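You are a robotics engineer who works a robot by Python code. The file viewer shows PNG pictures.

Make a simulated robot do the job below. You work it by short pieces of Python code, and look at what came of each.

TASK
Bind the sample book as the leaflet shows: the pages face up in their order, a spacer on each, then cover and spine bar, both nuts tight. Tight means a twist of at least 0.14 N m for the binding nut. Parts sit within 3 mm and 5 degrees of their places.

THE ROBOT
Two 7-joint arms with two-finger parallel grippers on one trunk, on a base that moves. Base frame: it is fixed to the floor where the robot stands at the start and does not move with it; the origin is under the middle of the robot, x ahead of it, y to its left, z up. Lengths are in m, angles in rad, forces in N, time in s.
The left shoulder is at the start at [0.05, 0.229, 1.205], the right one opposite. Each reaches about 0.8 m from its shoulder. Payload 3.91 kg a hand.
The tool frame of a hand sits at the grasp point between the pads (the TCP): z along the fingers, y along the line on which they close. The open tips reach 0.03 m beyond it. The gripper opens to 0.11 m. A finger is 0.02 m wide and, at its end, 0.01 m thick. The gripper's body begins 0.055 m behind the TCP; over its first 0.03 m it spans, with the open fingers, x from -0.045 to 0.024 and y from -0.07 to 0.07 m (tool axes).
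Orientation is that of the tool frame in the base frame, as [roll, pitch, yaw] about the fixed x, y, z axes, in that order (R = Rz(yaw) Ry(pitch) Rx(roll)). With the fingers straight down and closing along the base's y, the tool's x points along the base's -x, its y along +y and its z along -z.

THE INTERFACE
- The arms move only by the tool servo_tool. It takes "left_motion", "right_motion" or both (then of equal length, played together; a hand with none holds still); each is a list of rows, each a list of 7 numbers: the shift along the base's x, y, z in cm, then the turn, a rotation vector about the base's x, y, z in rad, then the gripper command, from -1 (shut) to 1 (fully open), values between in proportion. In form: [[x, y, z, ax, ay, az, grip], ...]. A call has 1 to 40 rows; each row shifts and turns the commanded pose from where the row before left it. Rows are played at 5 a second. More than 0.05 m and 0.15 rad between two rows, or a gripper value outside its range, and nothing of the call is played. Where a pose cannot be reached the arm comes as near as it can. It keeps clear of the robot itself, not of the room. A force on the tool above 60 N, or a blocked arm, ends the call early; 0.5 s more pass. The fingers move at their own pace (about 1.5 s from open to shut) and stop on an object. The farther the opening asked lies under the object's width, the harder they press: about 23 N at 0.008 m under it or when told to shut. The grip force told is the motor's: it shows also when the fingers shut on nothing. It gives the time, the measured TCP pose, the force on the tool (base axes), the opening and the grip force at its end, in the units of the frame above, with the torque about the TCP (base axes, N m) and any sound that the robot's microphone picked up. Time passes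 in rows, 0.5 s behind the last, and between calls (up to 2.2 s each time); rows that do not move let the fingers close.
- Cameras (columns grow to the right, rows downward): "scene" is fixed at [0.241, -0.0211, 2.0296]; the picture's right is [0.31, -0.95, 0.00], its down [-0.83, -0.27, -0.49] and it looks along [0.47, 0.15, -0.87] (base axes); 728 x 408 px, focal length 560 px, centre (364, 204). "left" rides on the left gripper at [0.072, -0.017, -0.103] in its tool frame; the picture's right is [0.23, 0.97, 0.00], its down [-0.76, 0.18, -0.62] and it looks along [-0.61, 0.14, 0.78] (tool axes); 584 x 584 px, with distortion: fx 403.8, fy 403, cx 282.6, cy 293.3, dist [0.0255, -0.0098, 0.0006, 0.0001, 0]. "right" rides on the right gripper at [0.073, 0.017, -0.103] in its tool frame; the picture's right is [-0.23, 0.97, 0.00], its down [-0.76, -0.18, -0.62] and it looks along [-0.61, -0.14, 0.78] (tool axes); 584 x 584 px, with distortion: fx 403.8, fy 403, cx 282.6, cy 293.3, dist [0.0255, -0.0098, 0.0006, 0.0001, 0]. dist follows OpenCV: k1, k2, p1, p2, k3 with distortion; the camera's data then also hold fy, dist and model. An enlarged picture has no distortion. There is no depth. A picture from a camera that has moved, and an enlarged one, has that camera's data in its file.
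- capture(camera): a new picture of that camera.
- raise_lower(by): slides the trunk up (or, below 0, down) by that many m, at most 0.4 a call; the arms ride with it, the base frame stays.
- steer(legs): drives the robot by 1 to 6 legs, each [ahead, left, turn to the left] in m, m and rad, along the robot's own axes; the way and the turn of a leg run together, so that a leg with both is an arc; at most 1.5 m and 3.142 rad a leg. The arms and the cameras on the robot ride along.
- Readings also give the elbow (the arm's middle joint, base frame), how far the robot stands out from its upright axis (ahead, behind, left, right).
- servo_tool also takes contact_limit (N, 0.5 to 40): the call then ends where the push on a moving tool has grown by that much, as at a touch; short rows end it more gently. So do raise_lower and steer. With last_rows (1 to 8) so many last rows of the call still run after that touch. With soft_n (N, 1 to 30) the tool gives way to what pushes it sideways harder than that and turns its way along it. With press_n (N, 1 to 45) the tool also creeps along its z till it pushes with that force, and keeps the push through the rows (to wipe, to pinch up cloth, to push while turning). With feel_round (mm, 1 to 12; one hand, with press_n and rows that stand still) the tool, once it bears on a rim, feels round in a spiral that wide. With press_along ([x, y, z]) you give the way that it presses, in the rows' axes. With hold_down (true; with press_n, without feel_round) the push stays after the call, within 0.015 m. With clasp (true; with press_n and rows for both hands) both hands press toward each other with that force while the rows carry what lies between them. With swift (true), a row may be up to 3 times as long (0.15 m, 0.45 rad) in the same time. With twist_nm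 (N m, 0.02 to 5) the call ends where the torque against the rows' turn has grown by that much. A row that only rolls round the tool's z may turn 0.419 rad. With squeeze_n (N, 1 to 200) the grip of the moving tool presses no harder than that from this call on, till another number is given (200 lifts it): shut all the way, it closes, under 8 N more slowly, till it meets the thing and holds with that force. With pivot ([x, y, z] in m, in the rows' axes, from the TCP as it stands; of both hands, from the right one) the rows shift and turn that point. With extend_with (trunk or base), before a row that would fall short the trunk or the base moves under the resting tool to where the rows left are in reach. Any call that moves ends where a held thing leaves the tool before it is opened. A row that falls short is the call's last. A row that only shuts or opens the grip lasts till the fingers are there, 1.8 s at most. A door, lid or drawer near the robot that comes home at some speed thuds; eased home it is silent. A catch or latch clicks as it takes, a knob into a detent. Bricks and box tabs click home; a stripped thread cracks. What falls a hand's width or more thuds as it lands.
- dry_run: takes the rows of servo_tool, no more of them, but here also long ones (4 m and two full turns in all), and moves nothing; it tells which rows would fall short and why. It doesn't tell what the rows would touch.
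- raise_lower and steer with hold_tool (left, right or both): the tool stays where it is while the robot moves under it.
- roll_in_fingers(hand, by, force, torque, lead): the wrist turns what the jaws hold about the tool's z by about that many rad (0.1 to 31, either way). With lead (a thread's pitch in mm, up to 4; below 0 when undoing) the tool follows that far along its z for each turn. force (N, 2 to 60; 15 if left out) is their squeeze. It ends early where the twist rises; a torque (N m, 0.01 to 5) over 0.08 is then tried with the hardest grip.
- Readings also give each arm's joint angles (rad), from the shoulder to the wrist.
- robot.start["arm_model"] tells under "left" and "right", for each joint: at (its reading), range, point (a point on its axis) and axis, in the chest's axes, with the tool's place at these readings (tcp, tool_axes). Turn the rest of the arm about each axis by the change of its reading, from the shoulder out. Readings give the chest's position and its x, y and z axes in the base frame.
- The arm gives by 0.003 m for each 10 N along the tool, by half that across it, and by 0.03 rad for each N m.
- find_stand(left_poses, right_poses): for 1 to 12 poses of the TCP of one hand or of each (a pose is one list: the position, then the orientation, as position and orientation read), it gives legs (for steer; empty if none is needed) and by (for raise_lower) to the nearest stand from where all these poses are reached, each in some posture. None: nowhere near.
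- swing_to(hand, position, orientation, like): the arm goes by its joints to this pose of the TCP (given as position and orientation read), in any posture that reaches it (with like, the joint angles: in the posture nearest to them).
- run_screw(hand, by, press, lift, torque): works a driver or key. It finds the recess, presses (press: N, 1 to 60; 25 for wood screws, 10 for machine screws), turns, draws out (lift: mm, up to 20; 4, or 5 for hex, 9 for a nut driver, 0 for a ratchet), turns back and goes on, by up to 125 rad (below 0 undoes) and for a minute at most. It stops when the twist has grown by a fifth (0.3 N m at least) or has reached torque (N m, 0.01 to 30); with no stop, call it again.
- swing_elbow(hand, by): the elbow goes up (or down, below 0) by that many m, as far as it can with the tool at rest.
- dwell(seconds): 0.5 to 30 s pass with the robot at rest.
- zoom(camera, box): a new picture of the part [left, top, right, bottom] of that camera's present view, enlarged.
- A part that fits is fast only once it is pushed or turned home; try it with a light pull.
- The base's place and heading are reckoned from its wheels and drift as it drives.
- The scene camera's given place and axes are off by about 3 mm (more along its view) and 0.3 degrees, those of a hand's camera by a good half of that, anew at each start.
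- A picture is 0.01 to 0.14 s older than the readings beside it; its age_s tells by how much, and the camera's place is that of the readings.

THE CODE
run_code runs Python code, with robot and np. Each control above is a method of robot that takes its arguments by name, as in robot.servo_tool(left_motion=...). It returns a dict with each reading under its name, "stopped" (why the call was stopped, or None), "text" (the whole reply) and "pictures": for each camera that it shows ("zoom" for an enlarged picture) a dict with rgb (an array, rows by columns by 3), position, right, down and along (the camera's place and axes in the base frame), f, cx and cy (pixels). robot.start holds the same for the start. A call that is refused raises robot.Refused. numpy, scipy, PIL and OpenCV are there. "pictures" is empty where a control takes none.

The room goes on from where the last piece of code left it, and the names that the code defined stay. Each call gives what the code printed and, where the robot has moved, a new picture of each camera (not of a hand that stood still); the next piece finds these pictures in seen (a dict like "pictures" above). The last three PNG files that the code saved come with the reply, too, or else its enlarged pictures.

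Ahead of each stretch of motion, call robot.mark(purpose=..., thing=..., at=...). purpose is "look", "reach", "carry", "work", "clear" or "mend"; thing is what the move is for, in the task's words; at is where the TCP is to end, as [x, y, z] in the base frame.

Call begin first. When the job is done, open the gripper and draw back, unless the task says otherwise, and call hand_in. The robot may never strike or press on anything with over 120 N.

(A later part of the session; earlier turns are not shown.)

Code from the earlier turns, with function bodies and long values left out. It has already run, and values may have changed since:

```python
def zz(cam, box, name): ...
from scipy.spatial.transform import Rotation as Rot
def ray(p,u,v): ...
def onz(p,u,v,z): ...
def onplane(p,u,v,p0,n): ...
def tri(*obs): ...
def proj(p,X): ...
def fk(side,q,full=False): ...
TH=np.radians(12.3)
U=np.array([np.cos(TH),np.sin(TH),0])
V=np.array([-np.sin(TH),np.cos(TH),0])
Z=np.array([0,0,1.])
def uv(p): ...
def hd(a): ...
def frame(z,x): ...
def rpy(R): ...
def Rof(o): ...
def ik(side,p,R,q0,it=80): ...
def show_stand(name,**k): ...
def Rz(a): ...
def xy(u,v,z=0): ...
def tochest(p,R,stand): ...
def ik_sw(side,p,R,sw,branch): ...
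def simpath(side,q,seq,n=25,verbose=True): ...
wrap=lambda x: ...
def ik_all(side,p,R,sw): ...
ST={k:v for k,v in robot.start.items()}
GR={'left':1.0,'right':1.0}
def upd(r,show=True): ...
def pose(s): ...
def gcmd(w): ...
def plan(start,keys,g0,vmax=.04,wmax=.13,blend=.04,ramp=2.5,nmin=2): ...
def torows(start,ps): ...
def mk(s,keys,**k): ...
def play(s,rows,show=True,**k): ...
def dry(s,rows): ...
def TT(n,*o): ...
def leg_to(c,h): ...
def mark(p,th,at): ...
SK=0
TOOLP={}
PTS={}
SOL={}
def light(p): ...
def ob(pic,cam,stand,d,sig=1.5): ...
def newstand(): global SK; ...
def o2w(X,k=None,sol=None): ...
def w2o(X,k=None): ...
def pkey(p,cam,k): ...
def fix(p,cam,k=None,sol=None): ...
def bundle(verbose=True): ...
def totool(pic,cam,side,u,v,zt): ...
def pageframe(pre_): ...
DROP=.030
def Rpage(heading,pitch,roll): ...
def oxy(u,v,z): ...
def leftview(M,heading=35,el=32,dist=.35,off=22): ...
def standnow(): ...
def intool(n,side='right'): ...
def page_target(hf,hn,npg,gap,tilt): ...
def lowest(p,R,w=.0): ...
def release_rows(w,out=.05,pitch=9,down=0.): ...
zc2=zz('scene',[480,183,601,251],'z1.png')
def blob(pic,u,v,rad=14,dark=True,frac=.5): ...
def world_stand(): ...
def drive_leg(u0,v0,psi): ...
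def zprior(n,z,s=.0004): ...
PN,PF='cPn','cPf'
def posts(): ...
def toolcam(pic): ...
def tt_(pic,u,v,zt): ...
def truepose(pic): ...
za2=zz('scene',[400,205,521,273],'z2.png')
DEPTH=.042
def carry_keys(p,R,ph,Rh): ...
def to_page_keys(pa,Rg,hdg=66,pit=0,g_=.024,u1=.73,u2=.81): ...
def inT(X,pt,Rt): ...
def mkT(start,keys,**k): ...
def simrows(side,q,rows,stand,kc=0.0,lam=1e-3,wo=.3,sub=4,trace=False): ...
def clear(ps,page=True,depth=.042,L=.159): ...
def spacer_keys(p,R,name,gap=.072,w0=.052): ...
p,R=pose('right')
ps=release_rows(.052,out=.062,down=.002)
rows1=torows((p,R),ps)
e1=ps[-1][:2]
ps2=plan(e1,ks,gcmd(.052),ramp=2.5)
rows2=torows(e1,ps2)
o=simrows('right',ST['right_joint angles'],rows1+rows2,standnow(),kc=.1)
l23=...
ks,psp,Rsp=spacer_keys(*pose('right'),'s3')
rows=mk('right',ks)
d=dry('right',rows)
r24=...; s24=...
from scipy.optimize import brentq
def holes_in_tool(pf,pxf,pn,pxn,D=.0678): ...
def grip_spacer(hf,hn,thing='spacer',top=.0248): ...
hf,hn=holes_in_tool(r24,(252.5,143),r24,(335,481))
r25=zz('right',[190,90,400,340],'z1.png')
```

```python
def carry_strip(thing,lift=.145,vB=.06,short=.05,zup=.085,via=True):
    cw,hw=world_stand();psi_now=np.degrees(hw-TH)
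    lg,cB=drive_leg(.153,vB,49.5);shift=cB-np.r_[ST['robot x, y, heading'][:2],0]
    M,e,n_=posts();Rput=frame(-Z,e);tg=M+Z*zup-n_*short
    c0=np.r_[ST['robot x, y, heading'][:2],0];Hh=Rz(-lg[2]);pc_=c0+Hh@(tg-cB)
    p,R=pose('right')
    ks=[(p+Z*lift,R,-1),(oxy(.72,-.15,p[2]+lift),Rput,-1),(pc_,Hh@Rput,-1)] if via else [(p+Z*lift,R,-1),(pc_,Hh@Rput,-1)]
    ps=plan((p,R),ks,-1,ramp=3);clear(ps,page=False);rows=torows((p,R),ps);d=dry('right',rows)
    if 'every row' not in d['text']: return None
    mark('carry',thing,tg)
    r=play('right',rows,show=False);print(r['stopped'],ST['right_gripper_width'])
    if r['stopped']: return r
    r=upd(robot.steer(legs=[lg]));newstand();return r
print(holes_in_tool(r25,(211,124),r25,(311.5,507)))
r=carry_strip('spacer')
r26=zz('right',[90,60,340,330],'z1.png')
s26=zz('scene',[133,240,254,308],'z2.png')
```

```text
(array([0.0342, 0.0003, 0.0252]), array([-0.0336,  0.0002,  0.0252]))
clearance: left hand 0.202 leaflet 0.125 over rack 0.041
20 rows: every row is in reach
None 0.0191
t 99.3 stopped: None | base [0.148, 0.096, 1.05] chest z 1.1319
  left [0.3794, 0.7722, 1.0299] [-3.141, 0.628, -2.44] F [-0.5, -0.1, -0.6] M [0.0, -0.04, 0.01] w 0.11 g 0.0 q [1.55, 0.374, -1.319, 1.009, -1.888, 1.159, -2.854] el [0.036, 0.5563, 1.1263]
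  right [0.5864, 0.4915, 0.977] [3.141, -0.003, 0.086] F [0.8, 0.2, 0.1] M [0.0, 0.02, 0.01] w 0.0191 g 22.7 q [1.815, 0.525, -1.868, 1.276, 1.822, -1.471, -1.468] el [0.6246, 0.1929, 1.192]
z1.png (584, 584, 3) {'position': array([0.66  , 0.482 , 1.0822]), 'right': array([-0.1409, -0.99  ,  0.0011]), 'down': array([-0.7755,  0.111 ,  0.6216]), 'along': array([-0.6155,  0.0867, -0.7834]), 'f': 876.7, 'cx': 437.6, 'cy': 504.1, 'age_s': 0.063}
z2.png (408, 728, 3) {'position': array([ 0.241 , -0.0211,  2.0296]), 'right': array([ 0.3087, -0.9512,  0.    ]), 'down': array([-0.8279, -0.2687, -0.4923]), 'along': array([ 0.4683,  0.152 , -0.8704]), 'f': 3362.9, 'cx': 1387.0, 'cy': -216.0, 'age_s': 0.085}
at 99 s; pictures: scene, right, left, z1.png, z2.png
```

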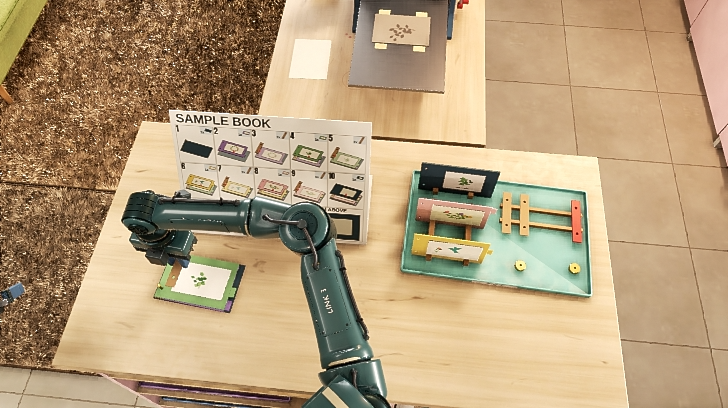

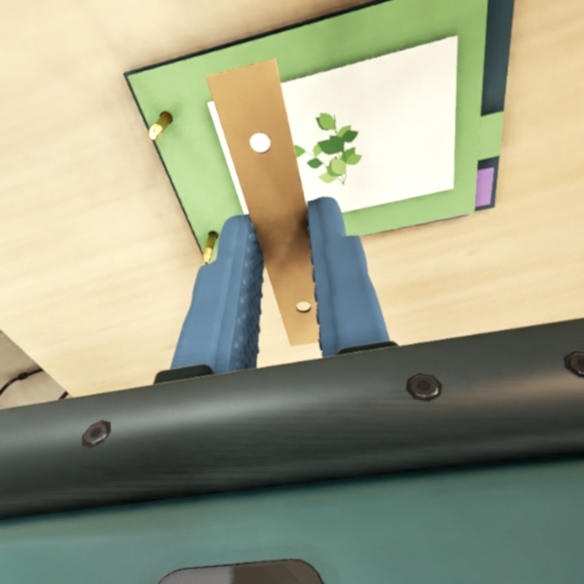

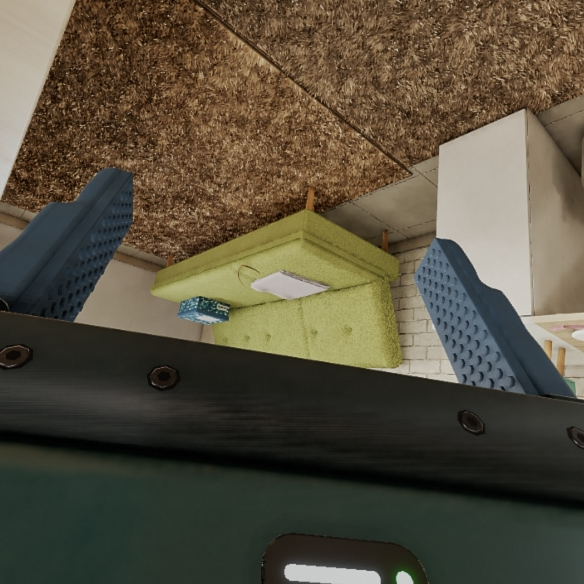

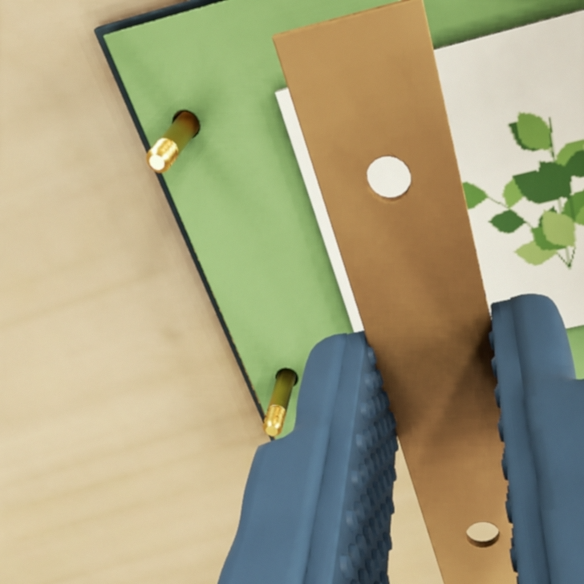

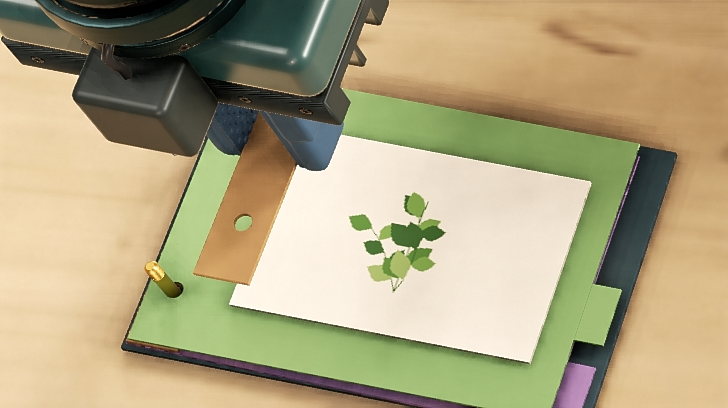

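```python
ob(s24,'scene',0,{'fpTL':(298,91),'fpTR':(590,145),'fpBR':(530,326),'fpBL':(229,268),'cPf':(219,60.5),'cPn':(151,230)},.8)
ob(l23,'left',3,{'cPn':(338,419),'cPf':(124,521),'fpTL':(50,383),'fpBL':(272,247)})
ob(r26,'right',SK,{'cPf':(157,163),'cPn':(272.5,430),'cFL':(95,31),'fpTL':(275,92)},1.2)
ob(seen['right'],'right',SK,{'fpTR':(457,36),'fpBR':(454,188)},.7)
sd=bundle(False)
pt,Rt=truepose(r26);print(pt-pose('right')[0],inT(PTS[PF],pt,Rt)*1000,inT(PTS[PN],pt,Rt)*1000,holes_in_tool(r26,(157,163),r26,(272.5,430)))
hf,hn=holes_in_tool(r26,(389,178),r26,(482.5,534));print(hf,hn)
p2,R2_=page_target(hf,hn,np.array([0,0,-1.]),.005,0)
mark('carry','spacer',p2)
rows=mkT((pt,Rt),[(p2+Z*.022,R2_,-1),(p2,R2_,-1)],vmax=.02,blend=.015)
r=play('right',rows)
s27=zz('scene',[110,240,231,308],'z1.png')
r27=zz('right',[190,30,390,230],'z2.png')
r27b=zz('right',[320,100,584,364],'z3.png')
```

```text
rms 0.3586739425675007
('s', 4) [-7.74 -1.76 16.71] +- [1.67 1.96 3.41]
[0.     0.0011 0.0014] [ 29.8231 -53.3079  85.9182] [-38.0544 -52.4487  85.9497] (array([ 0.03  , -0.053 ,  0.0849]), array([-0.0378, -0.0523,  0.0849]))
[0.0343 0.0003 0.0254] [-0.0335  0.0003  0.0254]
t 101.5 stopped: None | base [0.1479, 0.0964, 1.05] chest z 1.132
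  left [0.3791, 0.7725, 1.0301] [-3.139, 0.63, -2.438] F [0.0, -0.7, -0.9] M [0.0, 0.01, -0.04] w 0.11 g 0.1 q [1.55, 0.375, -1.319, 1.009, -1.888, 1.159, -2.855] el [0.0323, 0.5594, 1.1301]
  right [0.5777, 0.5442, 0.9218] [3.14, -0.002, 0.097] F [1.1, -0.5, 0.5] M [0.01, -0.01, 0.02] w 0.0191 g 22.8 q [1.667, 0.332, -1.852, 0.981, 1.785, -1.417, -1.566] el [0.5907, 0.2456, 1.1551]
  > right joints allow a turn about the tool's z of: [4.712, -1.396]
z1.png (408, 728, 3) {'position': array([ 0.241 , -0.0211,  2.0296]), 'right': array([ 0.3087, -0.9512,  0.    ]), 'down': array([-0.8279, -0.2687, -0.4923]), 'along': array([ 0.4683,  0.152 , -0.8704]), 'f': 3362.9, 'cx': 1525.0, 'cy': -216.0, 'age_s': 0.073}
z2.png (584, 584, 3) {'position': array([0.6522, 0.5342, 1.0257]), 'right': array([-0.1349, -0.9908, -0.001 ]), 'down': array([-0.7759,  0.1051,  0.622 ]), 'along': array([-0.6163,  0.0846, -0.783 ]), 'f': 1181.0, 'cx': 270.3, 'cy': 767.3, 'age_s': 0.084}
z3.png (584, 584, 3) {'position': array([0.6522, 0.5342, 1.0257]), 'right': array([-0.1349, -0.9908, -0.001 ]), 'down': array([-0.7759,  0.1051,  0.622 ]), 'along': array([-0.6163,  0.0846, -0.783 ]), 'f': 894.6, 'cx': -79.4, 'cy': 427.1, 'age_s': 0.084}
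at 102 s; pictures: scene, right, z1.png, z2.png, z3.png
```

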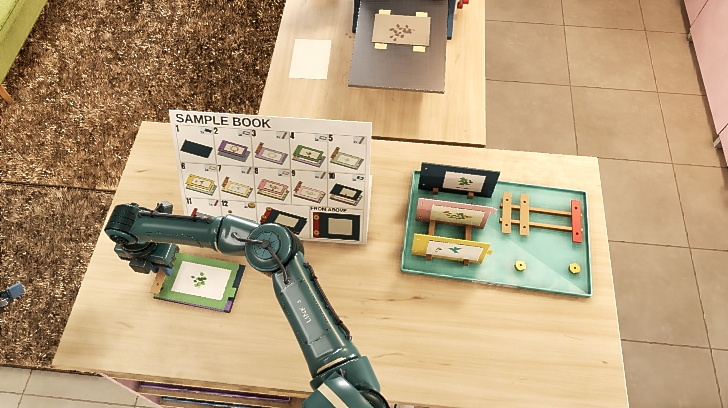

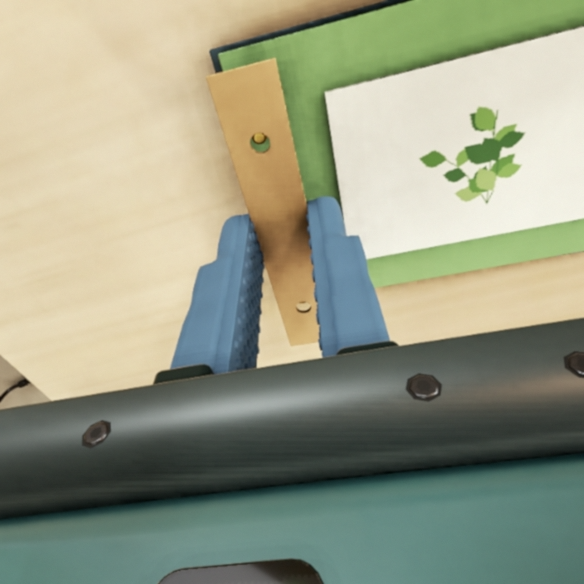

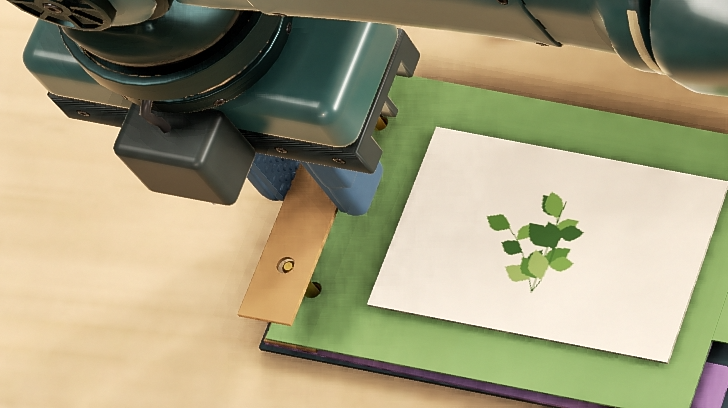

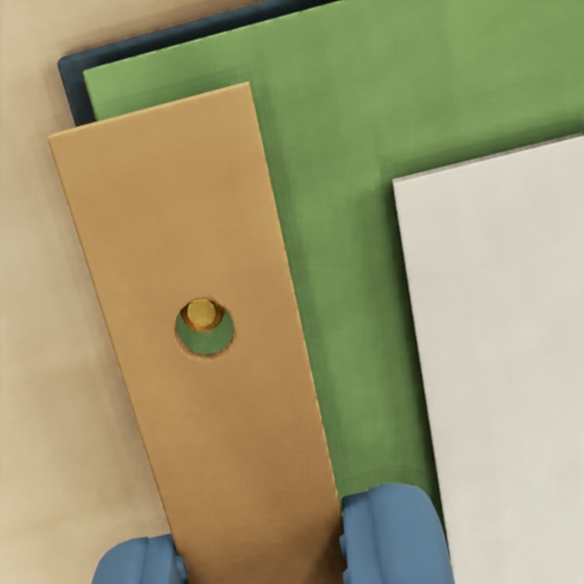

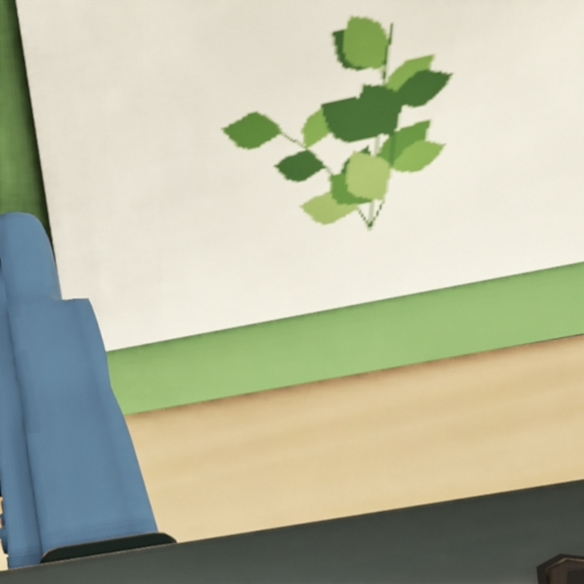

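```python
def strip_offset(rp,tipf,holef,sp,tipn,holen,zh):
    p,R=pose('right');S=fix(sp,'scene');zT=PTS[PN][2];M,e,n_=posts();H=Rz(-SOL[('s',SK)][2])
    def off(g_):
        return R@(tt_(rp,*tipf,zh+g_)-tt_(rp,*holef,zh)),H@(onz(S,*tipn,zT)-onz(S,*holen,zT+g_))
    g_=brentq(lambda g_:(off(g_)[0]-off(g_)[1])@e,-.01,.03);f_,n2=off(g_)
    d=(f_+n2)/2;yaw=((f_-n2)@n_)/.0678
    print('gap %.1f'%(g_*1000),'far',f_*1000,'near',n2*1000,'yaw',round(yaw,4));return d,yaw,g_
d,yaw,g_=strip_offset(r27,(201,313),(205.5,328),s27,(289,266),(286,265.5),hf[2])
def lower_strip(d,yaw,total,thing):
    p,R=pose('right');mark('carry',thing,p+[d[0],d[1],-total])
    st_=[.05,.15,.25,.3];rest=total*100-sum(st_)
    if rest>.1:
        n=int(np.ceil(rest/.4));w=np.ones(n);w[-1]=.5 if n>1 else 1;st_+=list(w/w.sum()*rest)
    else: st_=list(np.array(st_)*total*100/sum(st_))
    rows=[[0,0,-float(x),0,0,0,-1] for x in st_];rows[0][0]=float(d[0]*100);rows[0][1]=float(d[1]*100);rows[0][5]=float(yaw)
    return play('right',rows,contact_limit=3)
ztop=PTS['fpTL'][2]-.002;tipz=PTS[PN][2]+g_-(.03-hf[2]);total=tipz-ztop-.0025;print(ztop,tipz,total)
r=lower_strip(d,yaw,total,'spacer')
r28=zz('right',[170,60,420,350],'z1.png')
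```

```text
gap 2.6 far [ 0.7965  0.4624 -2.6182] near [ 0.826   0.1693 -2.6193] yaw 0.0043
0.8674376512973757 0.8903193971617086 0.020381745864332893
t 103.5 stopped: None | base [0.1479, 0.0964, 1.05] chest z 1.1284
  left [0.3791, 0.7725, 1.0303] [-3.139, 0.63, -2.438] F [-1.1, 1.0, -0.2] M [0.0, 0.03, -0.02] w 0.11 g 0.0 q [1.553, 0.374, -1.318, 1.007, -1.887, 1.162, -2.855] el [0.0352, 0.5588, 1.1266]
  right [0.5796, 0.5447, 0.9021] [-3.141, -0.003, 0.105] F [-0.2, -0.3, -0.2] M [0.0, 0.03, -0.01] w 0.0191 g 22.5 q [1.655, 0.323, -1.895, 0.972, 1.806, -1.372, -1.581] el [0.5882, 0.2476, 1.1463]
  > right joints allow a turn about the tool's z of: [4.712, -1.396]
z1.png (584, 584, 3) {'position': array([0.6527, 0.5356, 1.0057]), 'right': array([-0.1238, -0.9923, -0.0005]), 'down': array([-0.7768,  0.0966,  0.6224]), 'along': array([-0.6176,  0.0774, -0.7827]), 'f': 815.8, 'cx': 267.0, 'cy': 469.2, 'age_s': 0.085}
at 104 s; pictures: scene, right, z1.png
```

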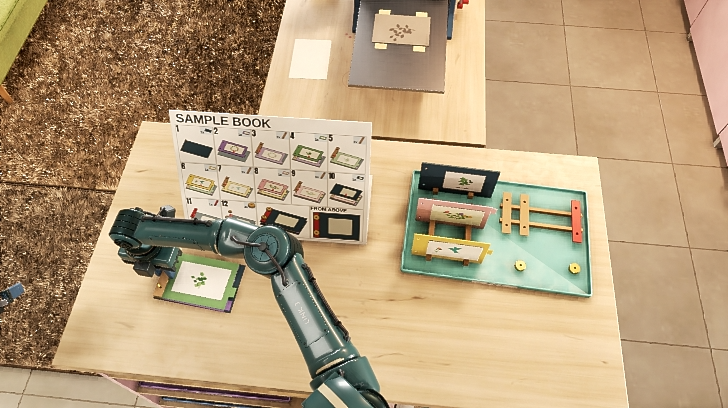

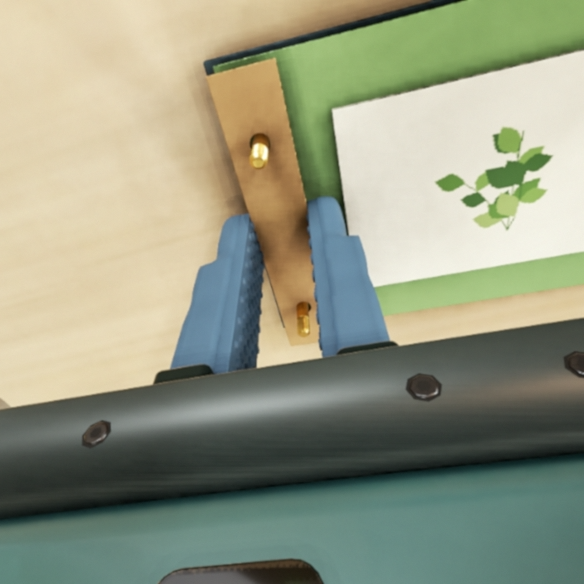

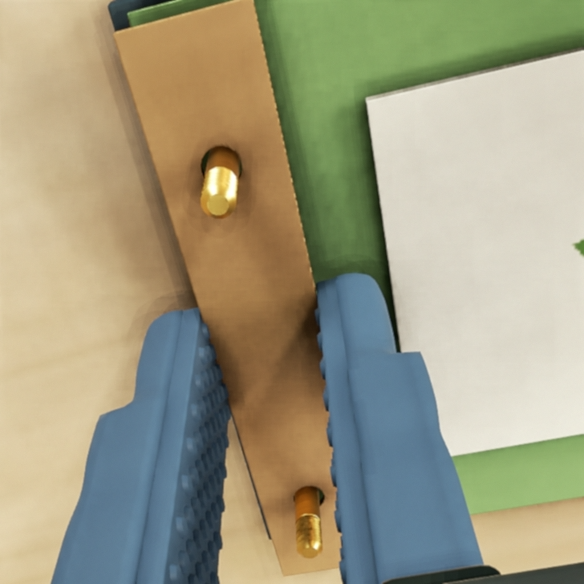

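```python
def release_strip(thing,up=.095):
    p,R=pose('right');mark('clear',thing,p+Z*up);g1=gcmd(.026)
    rows=[[0,0,0,0,0,0,g1]]+torows((p,R),plan((p,R),[(p+Z*up,R,g1)],g1,vmax=.03))
    return play('right',rows,show=False)
r=release_strip('spacer');print(r['stopped'])
r29=zz('right',[170,10,420,260],'z1.png')
za3=zz('scene',[400,205,521,273],'z3.png')
for n in ('yTL','yTR','yBR'):
    PTS['u'+n]=PTS[n]+[-.0022,-.0003,0];TOOLP['u'+n]=(0,PTS['u'+n].copy(),np.array([.002,.002,.001]))
ob(za2,'scene',0,{'uyTL':(88,173),'uyTR':(546,233),'uyBR':(490,351)},1.0)
cw,hw=world_stand();print(uv(cw),np.degrees(hw-TH))
lg,cA=drive_leg(.153,-.272,49.5);print(lg)
mark('reach','yellow page',w2o(PTS['uyTR'])-Z*.03)
r=upd(robot.steer(legs=[lg]));newstand()
l30=zz('left',[170,60,350,240],'z2.png')
```

```text
None
z1.png (584, 584, 3) {'position': array([0.6539, 0.5349, 1.1002]), 'right': array([-0.1241, -0.9923,  0.001 ]), 'down': array([-0.7773,  0.0979,  0.6215]), 'along': array([-0.6168,  0.0764, -0.7834]), 'f': 945.4, 'cx': 263.1, 'cy': 660.3, 'age_s': 0.086}
z3.png (408, 728, 3) {'position': array([ 0.241 , -0.0211,  2.0296]), 'right': array([ 0.3087, -0.9512,  0.    ]), 'down': array([-0.8279, -0.2687, -0.4923]), 'along': array([ 0.4683,  0.152 , -0.8704]), 'f': 3362.9, 'cx': -215.0, 'cy': -6.0, 'age_s': 0.074}
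[0.1571 0.0626 0.    ] 48.8179197673116
[-0.2558243276694063, -0.2157251232451361, 0.011904545823181678]
t 108.6 stopped: None | base [0.2121, -0.2326, 1.061] chest z 1.1309
  left [0.4387, 0.442, 1.0312] [3.14, 0.631, -2.43] F [0.1, -0.2, 0.4] M [-0.01, -0.02, -0.02] w 0.11 g 0.0 q [1.55, 0.375, -1.319, 1.009, -1.888, 1.159, -2.855] el [0.0947, 0.2219, 1.1281]
  right [0.6416, 0.2148, 0.9966] [-3.141, -0.002, 0.112] F [-0.3, -0.7, 0.2] M [0.02, 0.03, 0.0] w 0.0261 g 0.0 q [1.791, 0.326, -1.831, 0.962, 1.847, -1.539, -1.592] el [0.65, -0.0858, 1.1919]
z2.png (584, 584, 3) {'position': array([0.3591, 0.3505, 1.0716]), 'right': array([-0.7748,  0.6175, -0.1349]), 'down': array([0.0717, 0.2979, 0.9519]), 'along': array([ 0.6281,  0.7279, -0.2751]), 'f': 1312.7, 'cx': 365.1, 'cy': 756.1, 'age_s': 0.065}
at 109 s; pictures: scene, right, left, z1.png, z3.png, z2.png
```

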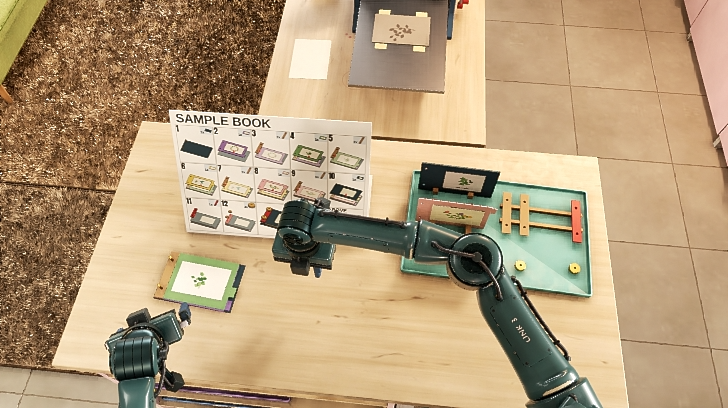

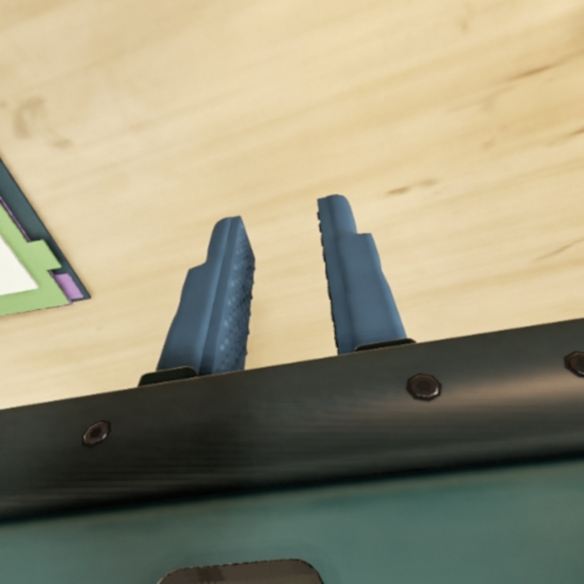

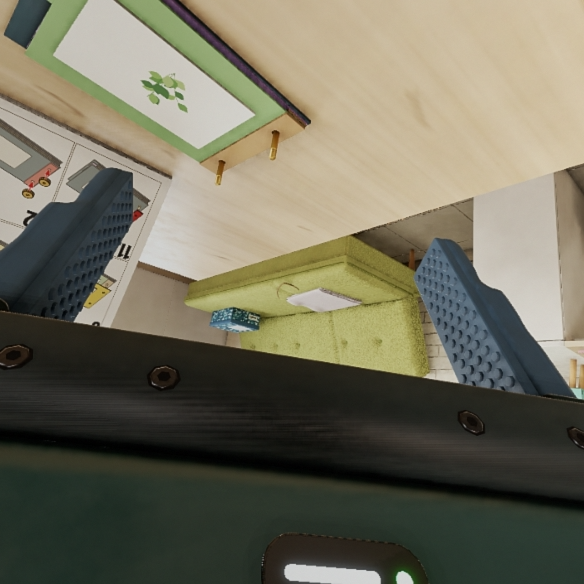

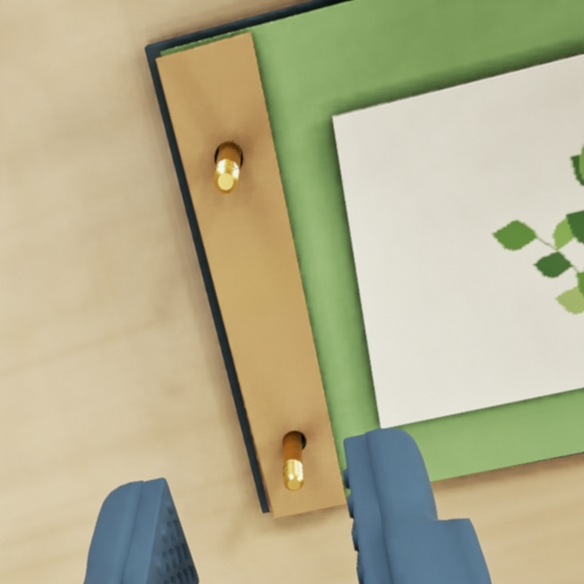

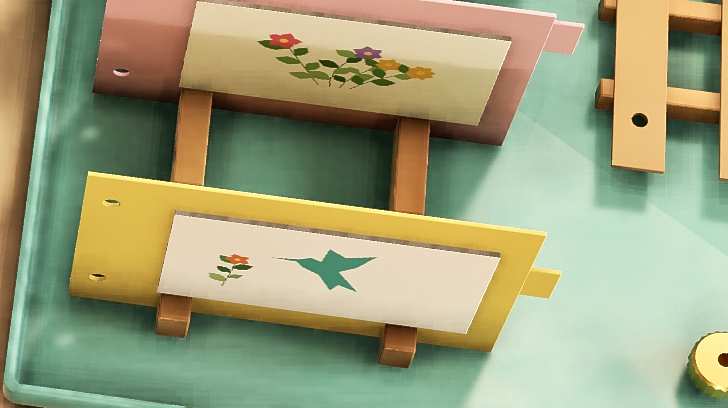

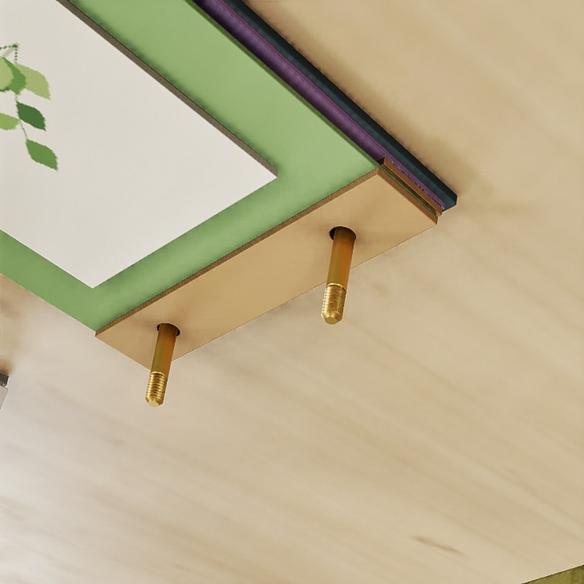

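```python
ob(r29,'right',SK-1,{'cPf':(225.5,182),'cPn':(293,482),'cFL':(145,48),'fpTL':(332,116)})
ob(l30,'left',SK,{'cPn':(331,319.5),'cPf':(154,403),'fpTL':(93,289),'fpBL':(278,177)})
ob(seen['left'],'left',SK,{'fpTR':(53.5,55.5)},.7)
sd=bundle(False)
def page_goal(pre_,off=.003):
    A,tt,aa=pageframe(pre_);Rg=frame(tt,Z);pg=A+tt*(DEPTH-.03)-Z*DROP+aa*off;return pg,Rg,pg-tt*(DEPTH+.025)
def hover_goal(gap=.012,tilt=11.5,HOLE=np.array([-.024,.001,.137])):
    M,e,n_=posts();Rh=Rpage(np.degrees(np.arctan2(n_[1],n_[0])),tilt,90);return M+Z*gap-Rh@HOLE,Rh
def carry_keys(p,R,ph,Rh):
    u_=uv(o2w(p))[0]
    return [(p+Z*.128,R,-1),(oxy(max(u_-.07,.75),-.21,1.09),Rpage(100,4,88),-1),(oxy(.71,-.06,1.06),Rpage(105,10,90),-1),(oxy(.69,.11,.99),Rpage(99,12,90),-1),(ph+Z*.02,Rh,-1),(ph,Rh,-1)]
pg,Rg,pa=page_goal('uy');ph,Rh=hover_goal();st=pose('right')
good=None
for hd_,u1,u2 in [(74,.71,.76),(70,.72,.78),(66,.73,.81)]:
    ks=to_page_keys(pa,Rg,hdg=hd_,u1=u1,u2=u2);ps=plan(st,ks,GR['right'],ramp=3);rows=torows(st,ps);clear(ps[:-6],page=False)
    d=dry('right',rows);d2=dry('right',torows(st,ks+[(pg,Rg,0)]+carry_keys(pg,Rg,ph,Rh)))
    o=simrows('right',ST['right_joint angles'],rows,standnow(),kc=.1);print(np.round(o[-1],2),o[:,3].max(),o[:,7].min(),np.abs(np.diff(o[:,:7],axis=0)).max())
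    if good is None and 'every row' in d['text'] and 'every row' in d2['text'] and o[:,8].max()<.003: good=rows
if good:
    mark('reach','yellow page',pg)
    r=play('right',good)
    r31=zz('right',[215,45,425,255],'z1.png')
    r31b=zz('right',[235,180,425,370],'z2.png')
    print(proj(fix(r31,'right'),[PTS[n] for n in ('uyTL','uyTR','upiTL','upiTR')]))
```

```text
rms 0.3578617595570502
('s', 5) [-2.28  2.96 24.26] +- [4.   2.33 5.38]
clearance: left hand 0.165 leaflet 0.137 over rack 0.068
24 rows: every row is in reach
11 rows: every row is in reach
[ 1.58  1.93 -2.19  1.62  0.36  1.07 -2.29  1.12  0.  ] 2.377236957913196 1.1181261378699825 0.2766192438309396
clearance: left hand 0.165 leaflet 0.133 over rack 0.065
24 rows: every row is in reach
11 rows: every row is in reach
[ 1.71  1.96 -2.26  1.62  0.27  1.05 -2.22  1.1   0.  ] 2.346003104985967 1.1030701798333842 0.2628063724296987
clearance: left hand 0.165 leaflet 0.129 over rack 0.060
25 rows: every row is in reach
11 rows: every row is in reach
[ 1.83  2.   -2.3   1.62  0.17  1.03 -2.15  1.09  0.  ] 2.2981840888371843 1.0872887277214651 0.24149095483502647
t 114.5 stopped: None | base [0.2122, -0.233, 1.061] chest z 1.1311
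  left [0.4389, 0.4417, 1.031] [-3.141, 0.631, -2.43] F [-0.4, 0.3, -0.5] M [0.01, 0.0, -0.01] w 0.11 g 0.1 q [1.541, 0.374, -1.306, 1.011, -1.901, 1.162, -2.855] el [0.0964, 0.2254, 1.1287]
  right [0.8136, -0.185, 0.9455] [-1.341, -1.57, -0.095] F [0.2, -0.5, -0.5] M [-0.05, -0.04, 0.0] w 0.025 g 0.0 q [0.819, 1.827, -1.707, 1.618, 0.698, 1.194, -2.531] el [0.6777, -0.4917, 1.1736]
  > right joints allow a turn about the tool's z of: [5.585, -0.524]
z1.png (584, 584, 3) {'position': array([ 0.8437, -0.2849,  1.0172]), 'right': array([ 0.9648,  0.1305, -0.2284]), 'down': array([-0.0933, -0.642 , -0.761 ]), 'along': array([-0.2459,  0.7555, -0.6072]), 'f': 1125.5, 'cx': 188.2, 'cy': 689.6, 'age_s': 0.066}
z2.png (584, 584, 3) {'position': array([ 0.8437, -0.2849,  1.0172]), 'right': array([ 0.9648,  0.1305, -0.2284]), 'down': array([-0.0933, -0.642 , -0.761 ]), 'along': array([-0.2459,  0.7555, -0.6072]), 'f': 1240.7, 'cx': 146.9, 'cy': 348.1, 'age_s': 0.066}
[[157.896   37.5764]
 [132.2957 232.282 ]
 [523.852  -60.5883]
 [825.5377  68.1078]]
at 115 s; pictures: scene, right, z1.png, z2.png
```

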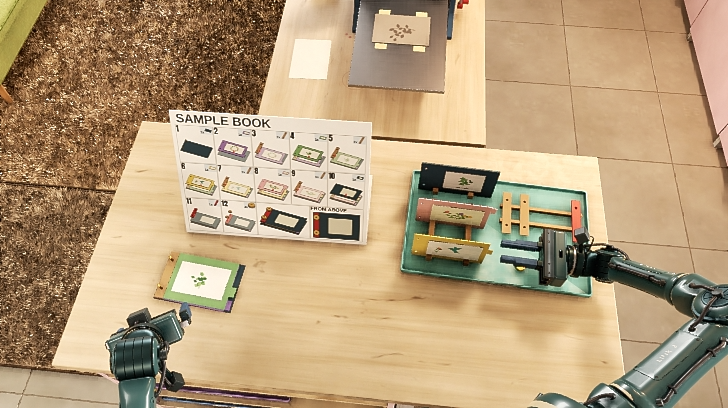

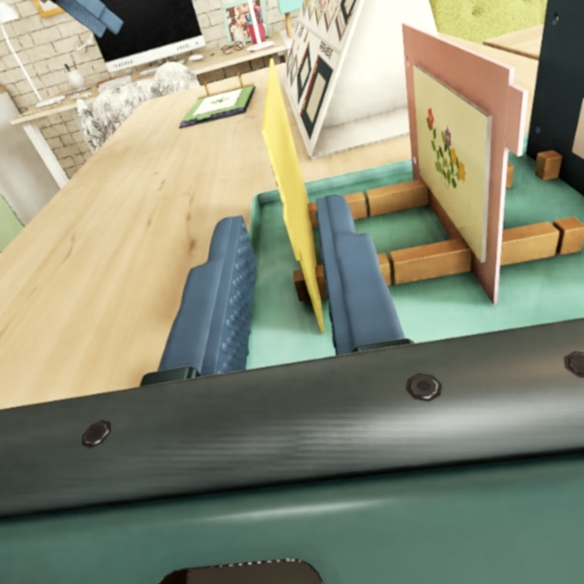

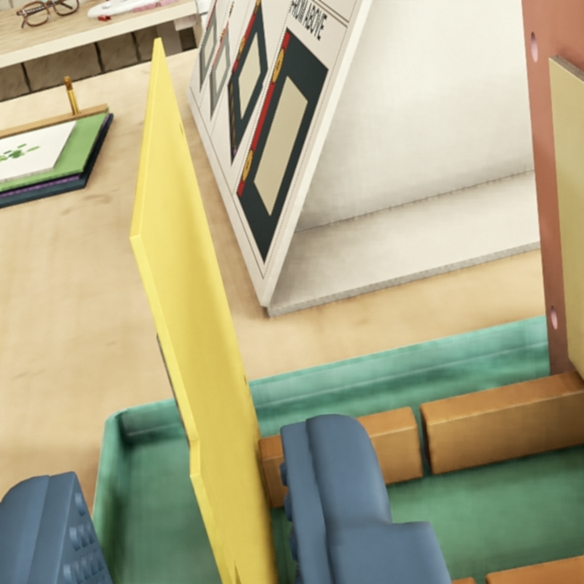

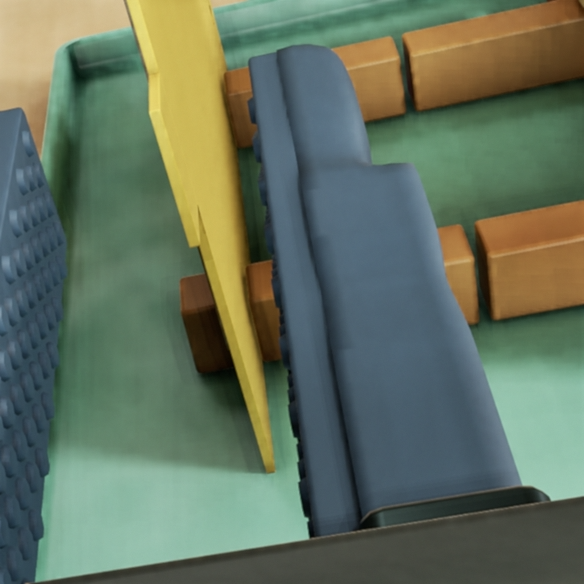

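```python
ob(r31,'right',SK,{'uyTL':(154,39),'uyTR':(131,238)});ob(r31b,'right',SK,{'uyBR':(266,472)})
ob(seen['right'],'right',SK,{'upiTL':(401.5,24),'upiTR':(509.5,69)},.7)
sd=bundle(False)
pt,Rt=truepose(r31)
for n in ('uyTL','uyTR','uyBR'): print(n,inT(PTS[n],pt,Rt)*1000)
print('up',Rt.T@Z)
pg,Rg,pa=page_goal('uy');print(Rt.T@(pg-pt)*1000,Rot.from_matrix(Rt.T@Rg).as_rotvec())
def grip_page(pt,Rt,pg,Rg,thing):
    mark('reach',thing,pg);tt=Rg[:,2]
    rows=mkT((pt,Rt),[(pg-tt*.045,Rg,gcmd(.024)),(pg,Rg,gcmd(.018))],vmax=.018,blend=.01)+[[0,0,0,0,0,0,-1]]*3
    return play('right',rows)
bot=inT(PTS['uyBR'],pt,Rt)[1]-.0004+.109*(Rt.T@Z)[1]*.72;print('slot centre',bot*1000)
if abs(bot-(Rt.T@(pg-pt))[1])<.0008:
    r=grip_page(pt,Rt,pg,Rg,'yellow page')
    r32=zz('right',[200,40,460,300],'z1.png')
```

```text
rms 0.3644203237072263
('s', 5) [-1.78  2.55 24.25] +- [0.99 1.37 2.01]
uyTL [ 29.2752  -2.3495 215.5881]
uyTR [29.1091 -1.8032 56.1295]
uyBR [-80.1714   1.9391  56.3717]
up [ 1.     -0.0015 -0.0002]
[-0.8845  1.2005 68.1443] [ 0.0034  0.0002 -0.0015]
slot centre 1.4218216097062393
t 117.1 stopped: None | base [0.2122, -0.233, 1.061] chest z 1.1311
  left [0.4388, 0.4417, 1.031] [-3.141, 0.631, -2.43] F [-0.2, 0.5, 0.3] M [0.01, 0.01, 0.06] w 0.11 g 0.1 q [1.541, 0.374, -1.306, 1.011, -1.901, 1.162, -2.855] el [0.0964, 0.2254, 1.1287]
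  right [0.8052, -0.1168, 0.9442] [-0.287, -1.569, -1.145] F [0.0, -1.2, 0.7] M [0.0, 0.04, 0.09] w 0.0028 g 23.7 q [0.853, 1.73, -1.618, 1.672, 0.71, 1.0, -2.534] el [0.6952, -0.4747, 1.153]
  > right joints allow a turn about the tool's z of: [5.585, -0.524]
z1.png (584, 584, 3) {'position': array([ 0.8354, -0.2169,  1.018 ]), 'right': array([ 0.9643,  0.1333, -0.2286]), 'down': array([-0.0918, -0.6418, -0.7614]), 'along': array([-0.2482,  0.7553, -0.6067]), 'f': 910.1, 'cx': 185.9, 'cy': 568.3, 'age_s': 0.09}
at 117 s; pictures: scene, right, z1.png
```

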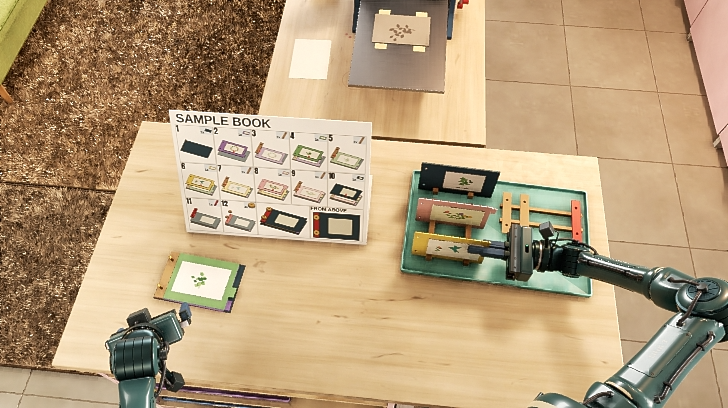

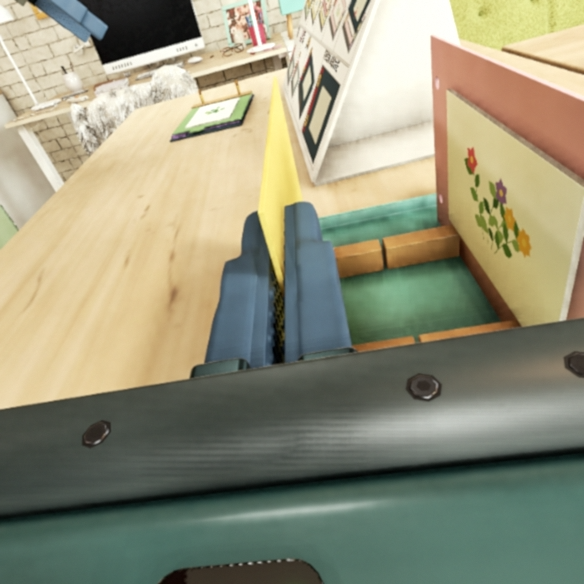

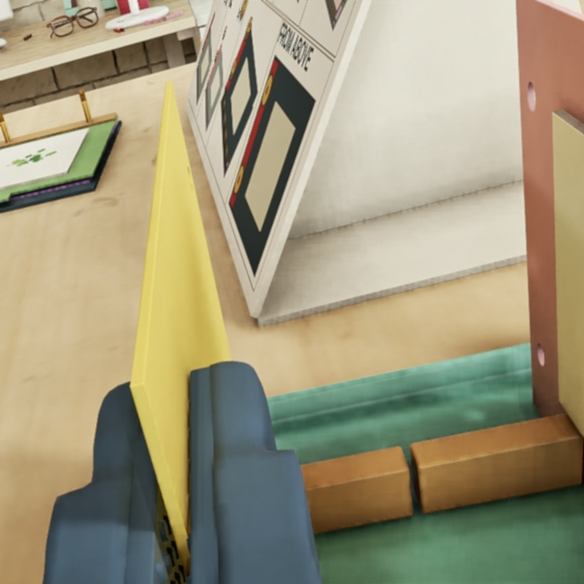

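```python
print(tt_(r32,131,386,-.012)*1000,tt_(r32,165,85,.147)*1000)
p,R=pose('right');Rrel=Rz(.003)@R
def with_ease(p,R,Rrel,ks,**k):
    pre=[(p+Z*.002,Rrel,-1),(p+Z*.006,Rrel,-1),(p+Z*.012,Rrel,-1)]
    return pre+plan(pre[-1][:2],ks,-1,**k)
ph,Rh=hover_goal()
var={'low':[(p+Z*.07,Rrel,-1),(oxy(.715,-.19,1.03),Rpage(104,2,62),-1),(oxy(.70,-.04,1.02),Rpage(106,8,90),-1),(oxy(.69,.11,.985),Rpage(99,12,90),-1),(ph+Z*.02,Rh,-1),(ph,Rh,-1)],
'high':carry_keys(p,Rrel,ph,Rh)}
PS={}
for k,ks in var.items():
    ps=with_ease(p,R,Rrel,ks,vmax=.036,blend=.03,ramp=2.5);PS[k]=ps;clear(ps[8:]);rows=torows((p,R),ps);dry('right',rows)
    o=simrows('right',ST['right_joint angles'],rows,standnow(),kc=.1);print(k,np.round(o[::4],2),np.round(o[-1],2))
```

```text
[ 29.9002   0.2378 -12.    ] [ 29.4608   1.0245 147.    ]
clearance: left hand 0.072 leaflet 0.041 over rack -0.022
30 rows: every row is in reach
low [[ 0.84  1.73 -1.6   1.67  0.71  1.   -2.53  1.15  0.  ]
 [ 0.82  1.81 -1.5   1.74  0.68  0.96 -2.44  1.17  0.  ]
 [ 0.78  1.86 -1.34  1.86  0.63  0.83 -1.96  1.18  0.  ]
 [ 0.71  1.82 -1.21  1.93  0.61  0.74 -1.43  1.18  0.  ]
 [ 0.65  1.54 -0.92  1.93  0.22  0.39 -0.61  1.12  0.  ]
 [ 1.23  1.12 -1.44  1.76 -0.49  0.1   0.3   1.08  0.  ]
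 [ 1.38  0.68 -1.66  1.37 -0.4  -0.07  0.31  1.08  0.  ]
 [ 1.25  0.22 -1.44  0.73 -0.44  0.09  0.17  1.04  0.  ]] [ 1.23  0.21 -1.4   0.71 -0.44  0.1   0.14  1.03  0.  ]
clearance: left hand 0.072 leaflet 0.041 over rack 0.019
36 rows: every row is in reach
high [[ 0.84  1.73 -1.6   1.67  0.71  1.   -2.53  1.15  0.  ]
 [ 0.82  1.81 -1.5   1.74  0.68  0.96 -2.44  1.17  0.  ]
 [ 0.83  1.96 -1.27  1.86  0.59  0.85 -1.99  1.2   0.  ]
 [ 0.75  1.96 -1.16  1.89  0.59  0.78 -1.46  1.21  0.  ]
 [ 0.67  1.94 -1.04  1.9   0.57  0.73 -0.91  1.21  0.  ]
 [ 0.53  1.8  -0.8   1.93  0.42  0.54 -0.44  1.19  0.  ]
 [ 0.77  1.26 -0.78  1.87 -1.01  0.35  0.79  1.06  0.  ]
 [ 1.04  0.87 -1.13  1.61 -1.84  0.24  1.51  1.03  0.  ]
 [ 1.09  0.37 -1.07  1.06 -1.86  0.24  1.32  1.    0.  ]] [ 1.09  0.15 -0.95  0.71 -1.43  0.23  0.7   1.    0.  ]
at 117 s; pictures: scene
```

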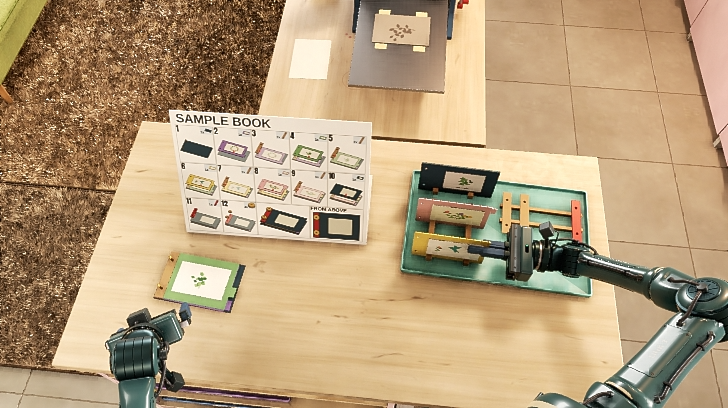

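```python
def rackclear(ps,umin):
    pts=np.array([(x,y,z) for x in(-.045,.024) for y in(-.058,.058) for z in(-.055,-.095)]+[(x,y,z) for x in (.055,.095) for y in (0,.035) for z in(-.09,-.125)]+[(x,0,z) for x in (-.079,.03) for z in np.linspace(-.012,.16,6)]+[(x,y,z) for x in(-.045,.045) for y in(-.045,.045) for z in(-.14,-.19,-.23)])
    dm=9;zm=9
    for p,R,_ in ps:
        W=o2w(p+pts@R.T);c=np.c_[W@U,W@V,W[:,2]];dm=min(dm,np.linalg.norm(c-np.clip(c,[umin,-.31,.86],[.945,-.12,.977]),axis=1).min());zm=min(zm,c[:,2].min())
    print('to pages %.3f lowest %.3f'%(dm,zm));return dm
if rackclear(PS['low'],.832)>.015:
    rows=torows((p,R),PS['low'])
    mark('carry','yellow page',ph)
    r=play('right',rows)
    s33=zz('scene',[130,240,251,308],'z1.png')
    l33=zz('left',[205,105,315,215],'z2.png')
    r33=zz('right',[255,75,400,230],'z3.png')
```

```text
to pages 0.022 lowest 0.867
t 123.5 stopped: None | base [0.2122, -0.233, 1.061] chest z 1.1311
  left [0.4391, 0.4417, 1.031] [-3.141, 0.631, -2.43] F [0.0, 0.1, -0.2] M [0.01, -0.03, 0.01] w 0.11 g 0.0 q [1.541, 0.374, -1.306, 1.011, -1.901, 1.162, -2.855] el [0.0966, 0.2221, 1.1312]
  right [0.6213, 0.4067, 0.9302] [-1.771, -0.005, 0.097] F [-0.2, -1.0, -1.2] M [0.02, -0.05, 0.0] w 0.0028 g 23.4 q [1.215, 0.202, -1.361, 0.702, -0.534, 0.113, 0.18] el [0.6139, -0.0726, 1.0292]
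  > right joints allow a turn about the tool's z of: [4.189, -3.665]
z1.png (408, 728, 3) {'position': array([ 0.241 , -0.0211,  2.0296]), 'right': array([ 0.3087, -0.9512,  0.    ]), 'down': array([-0.8279, -0.2687, -0.4923]), 'along': array([ 0.4683,  0.152 , -0.8704]), 'f': 3362.9, 'cx': 1405.0, 'cy': -216.0, 'age_s': 0.081}
z2.png (584, 584, 3) {'position': array([0.3594, 0.3502, 1.0714]), 'right': array([-0.7747,  0.6177, -0.135 ]), 'down': array([0.0719, 0.2981, 0.9519]), 'along': array([ 0.6283,  0.7277, -0.2754]), 'f': 2146.6, 'cx': 411.8, 'cy': 999.6, 'age_s': 0.068}
z3.png (584, 584, 3) {'position': array([0.7035, 0.3112, 0.9342]), 'right': array([-0.2012, -0.2151, -0.9557]), 'down': array([-0.7052, -0.6453,  0.2937]), 'along': array([-0.6799,  0.733 , -0.022 ]), 'f': 1529.8, 'cx': 122.2, 'cy': 823.8, 'age_s': 0.092}
at 124 s; pictures: scene, right, z1.png, z2.png, z3.png
```

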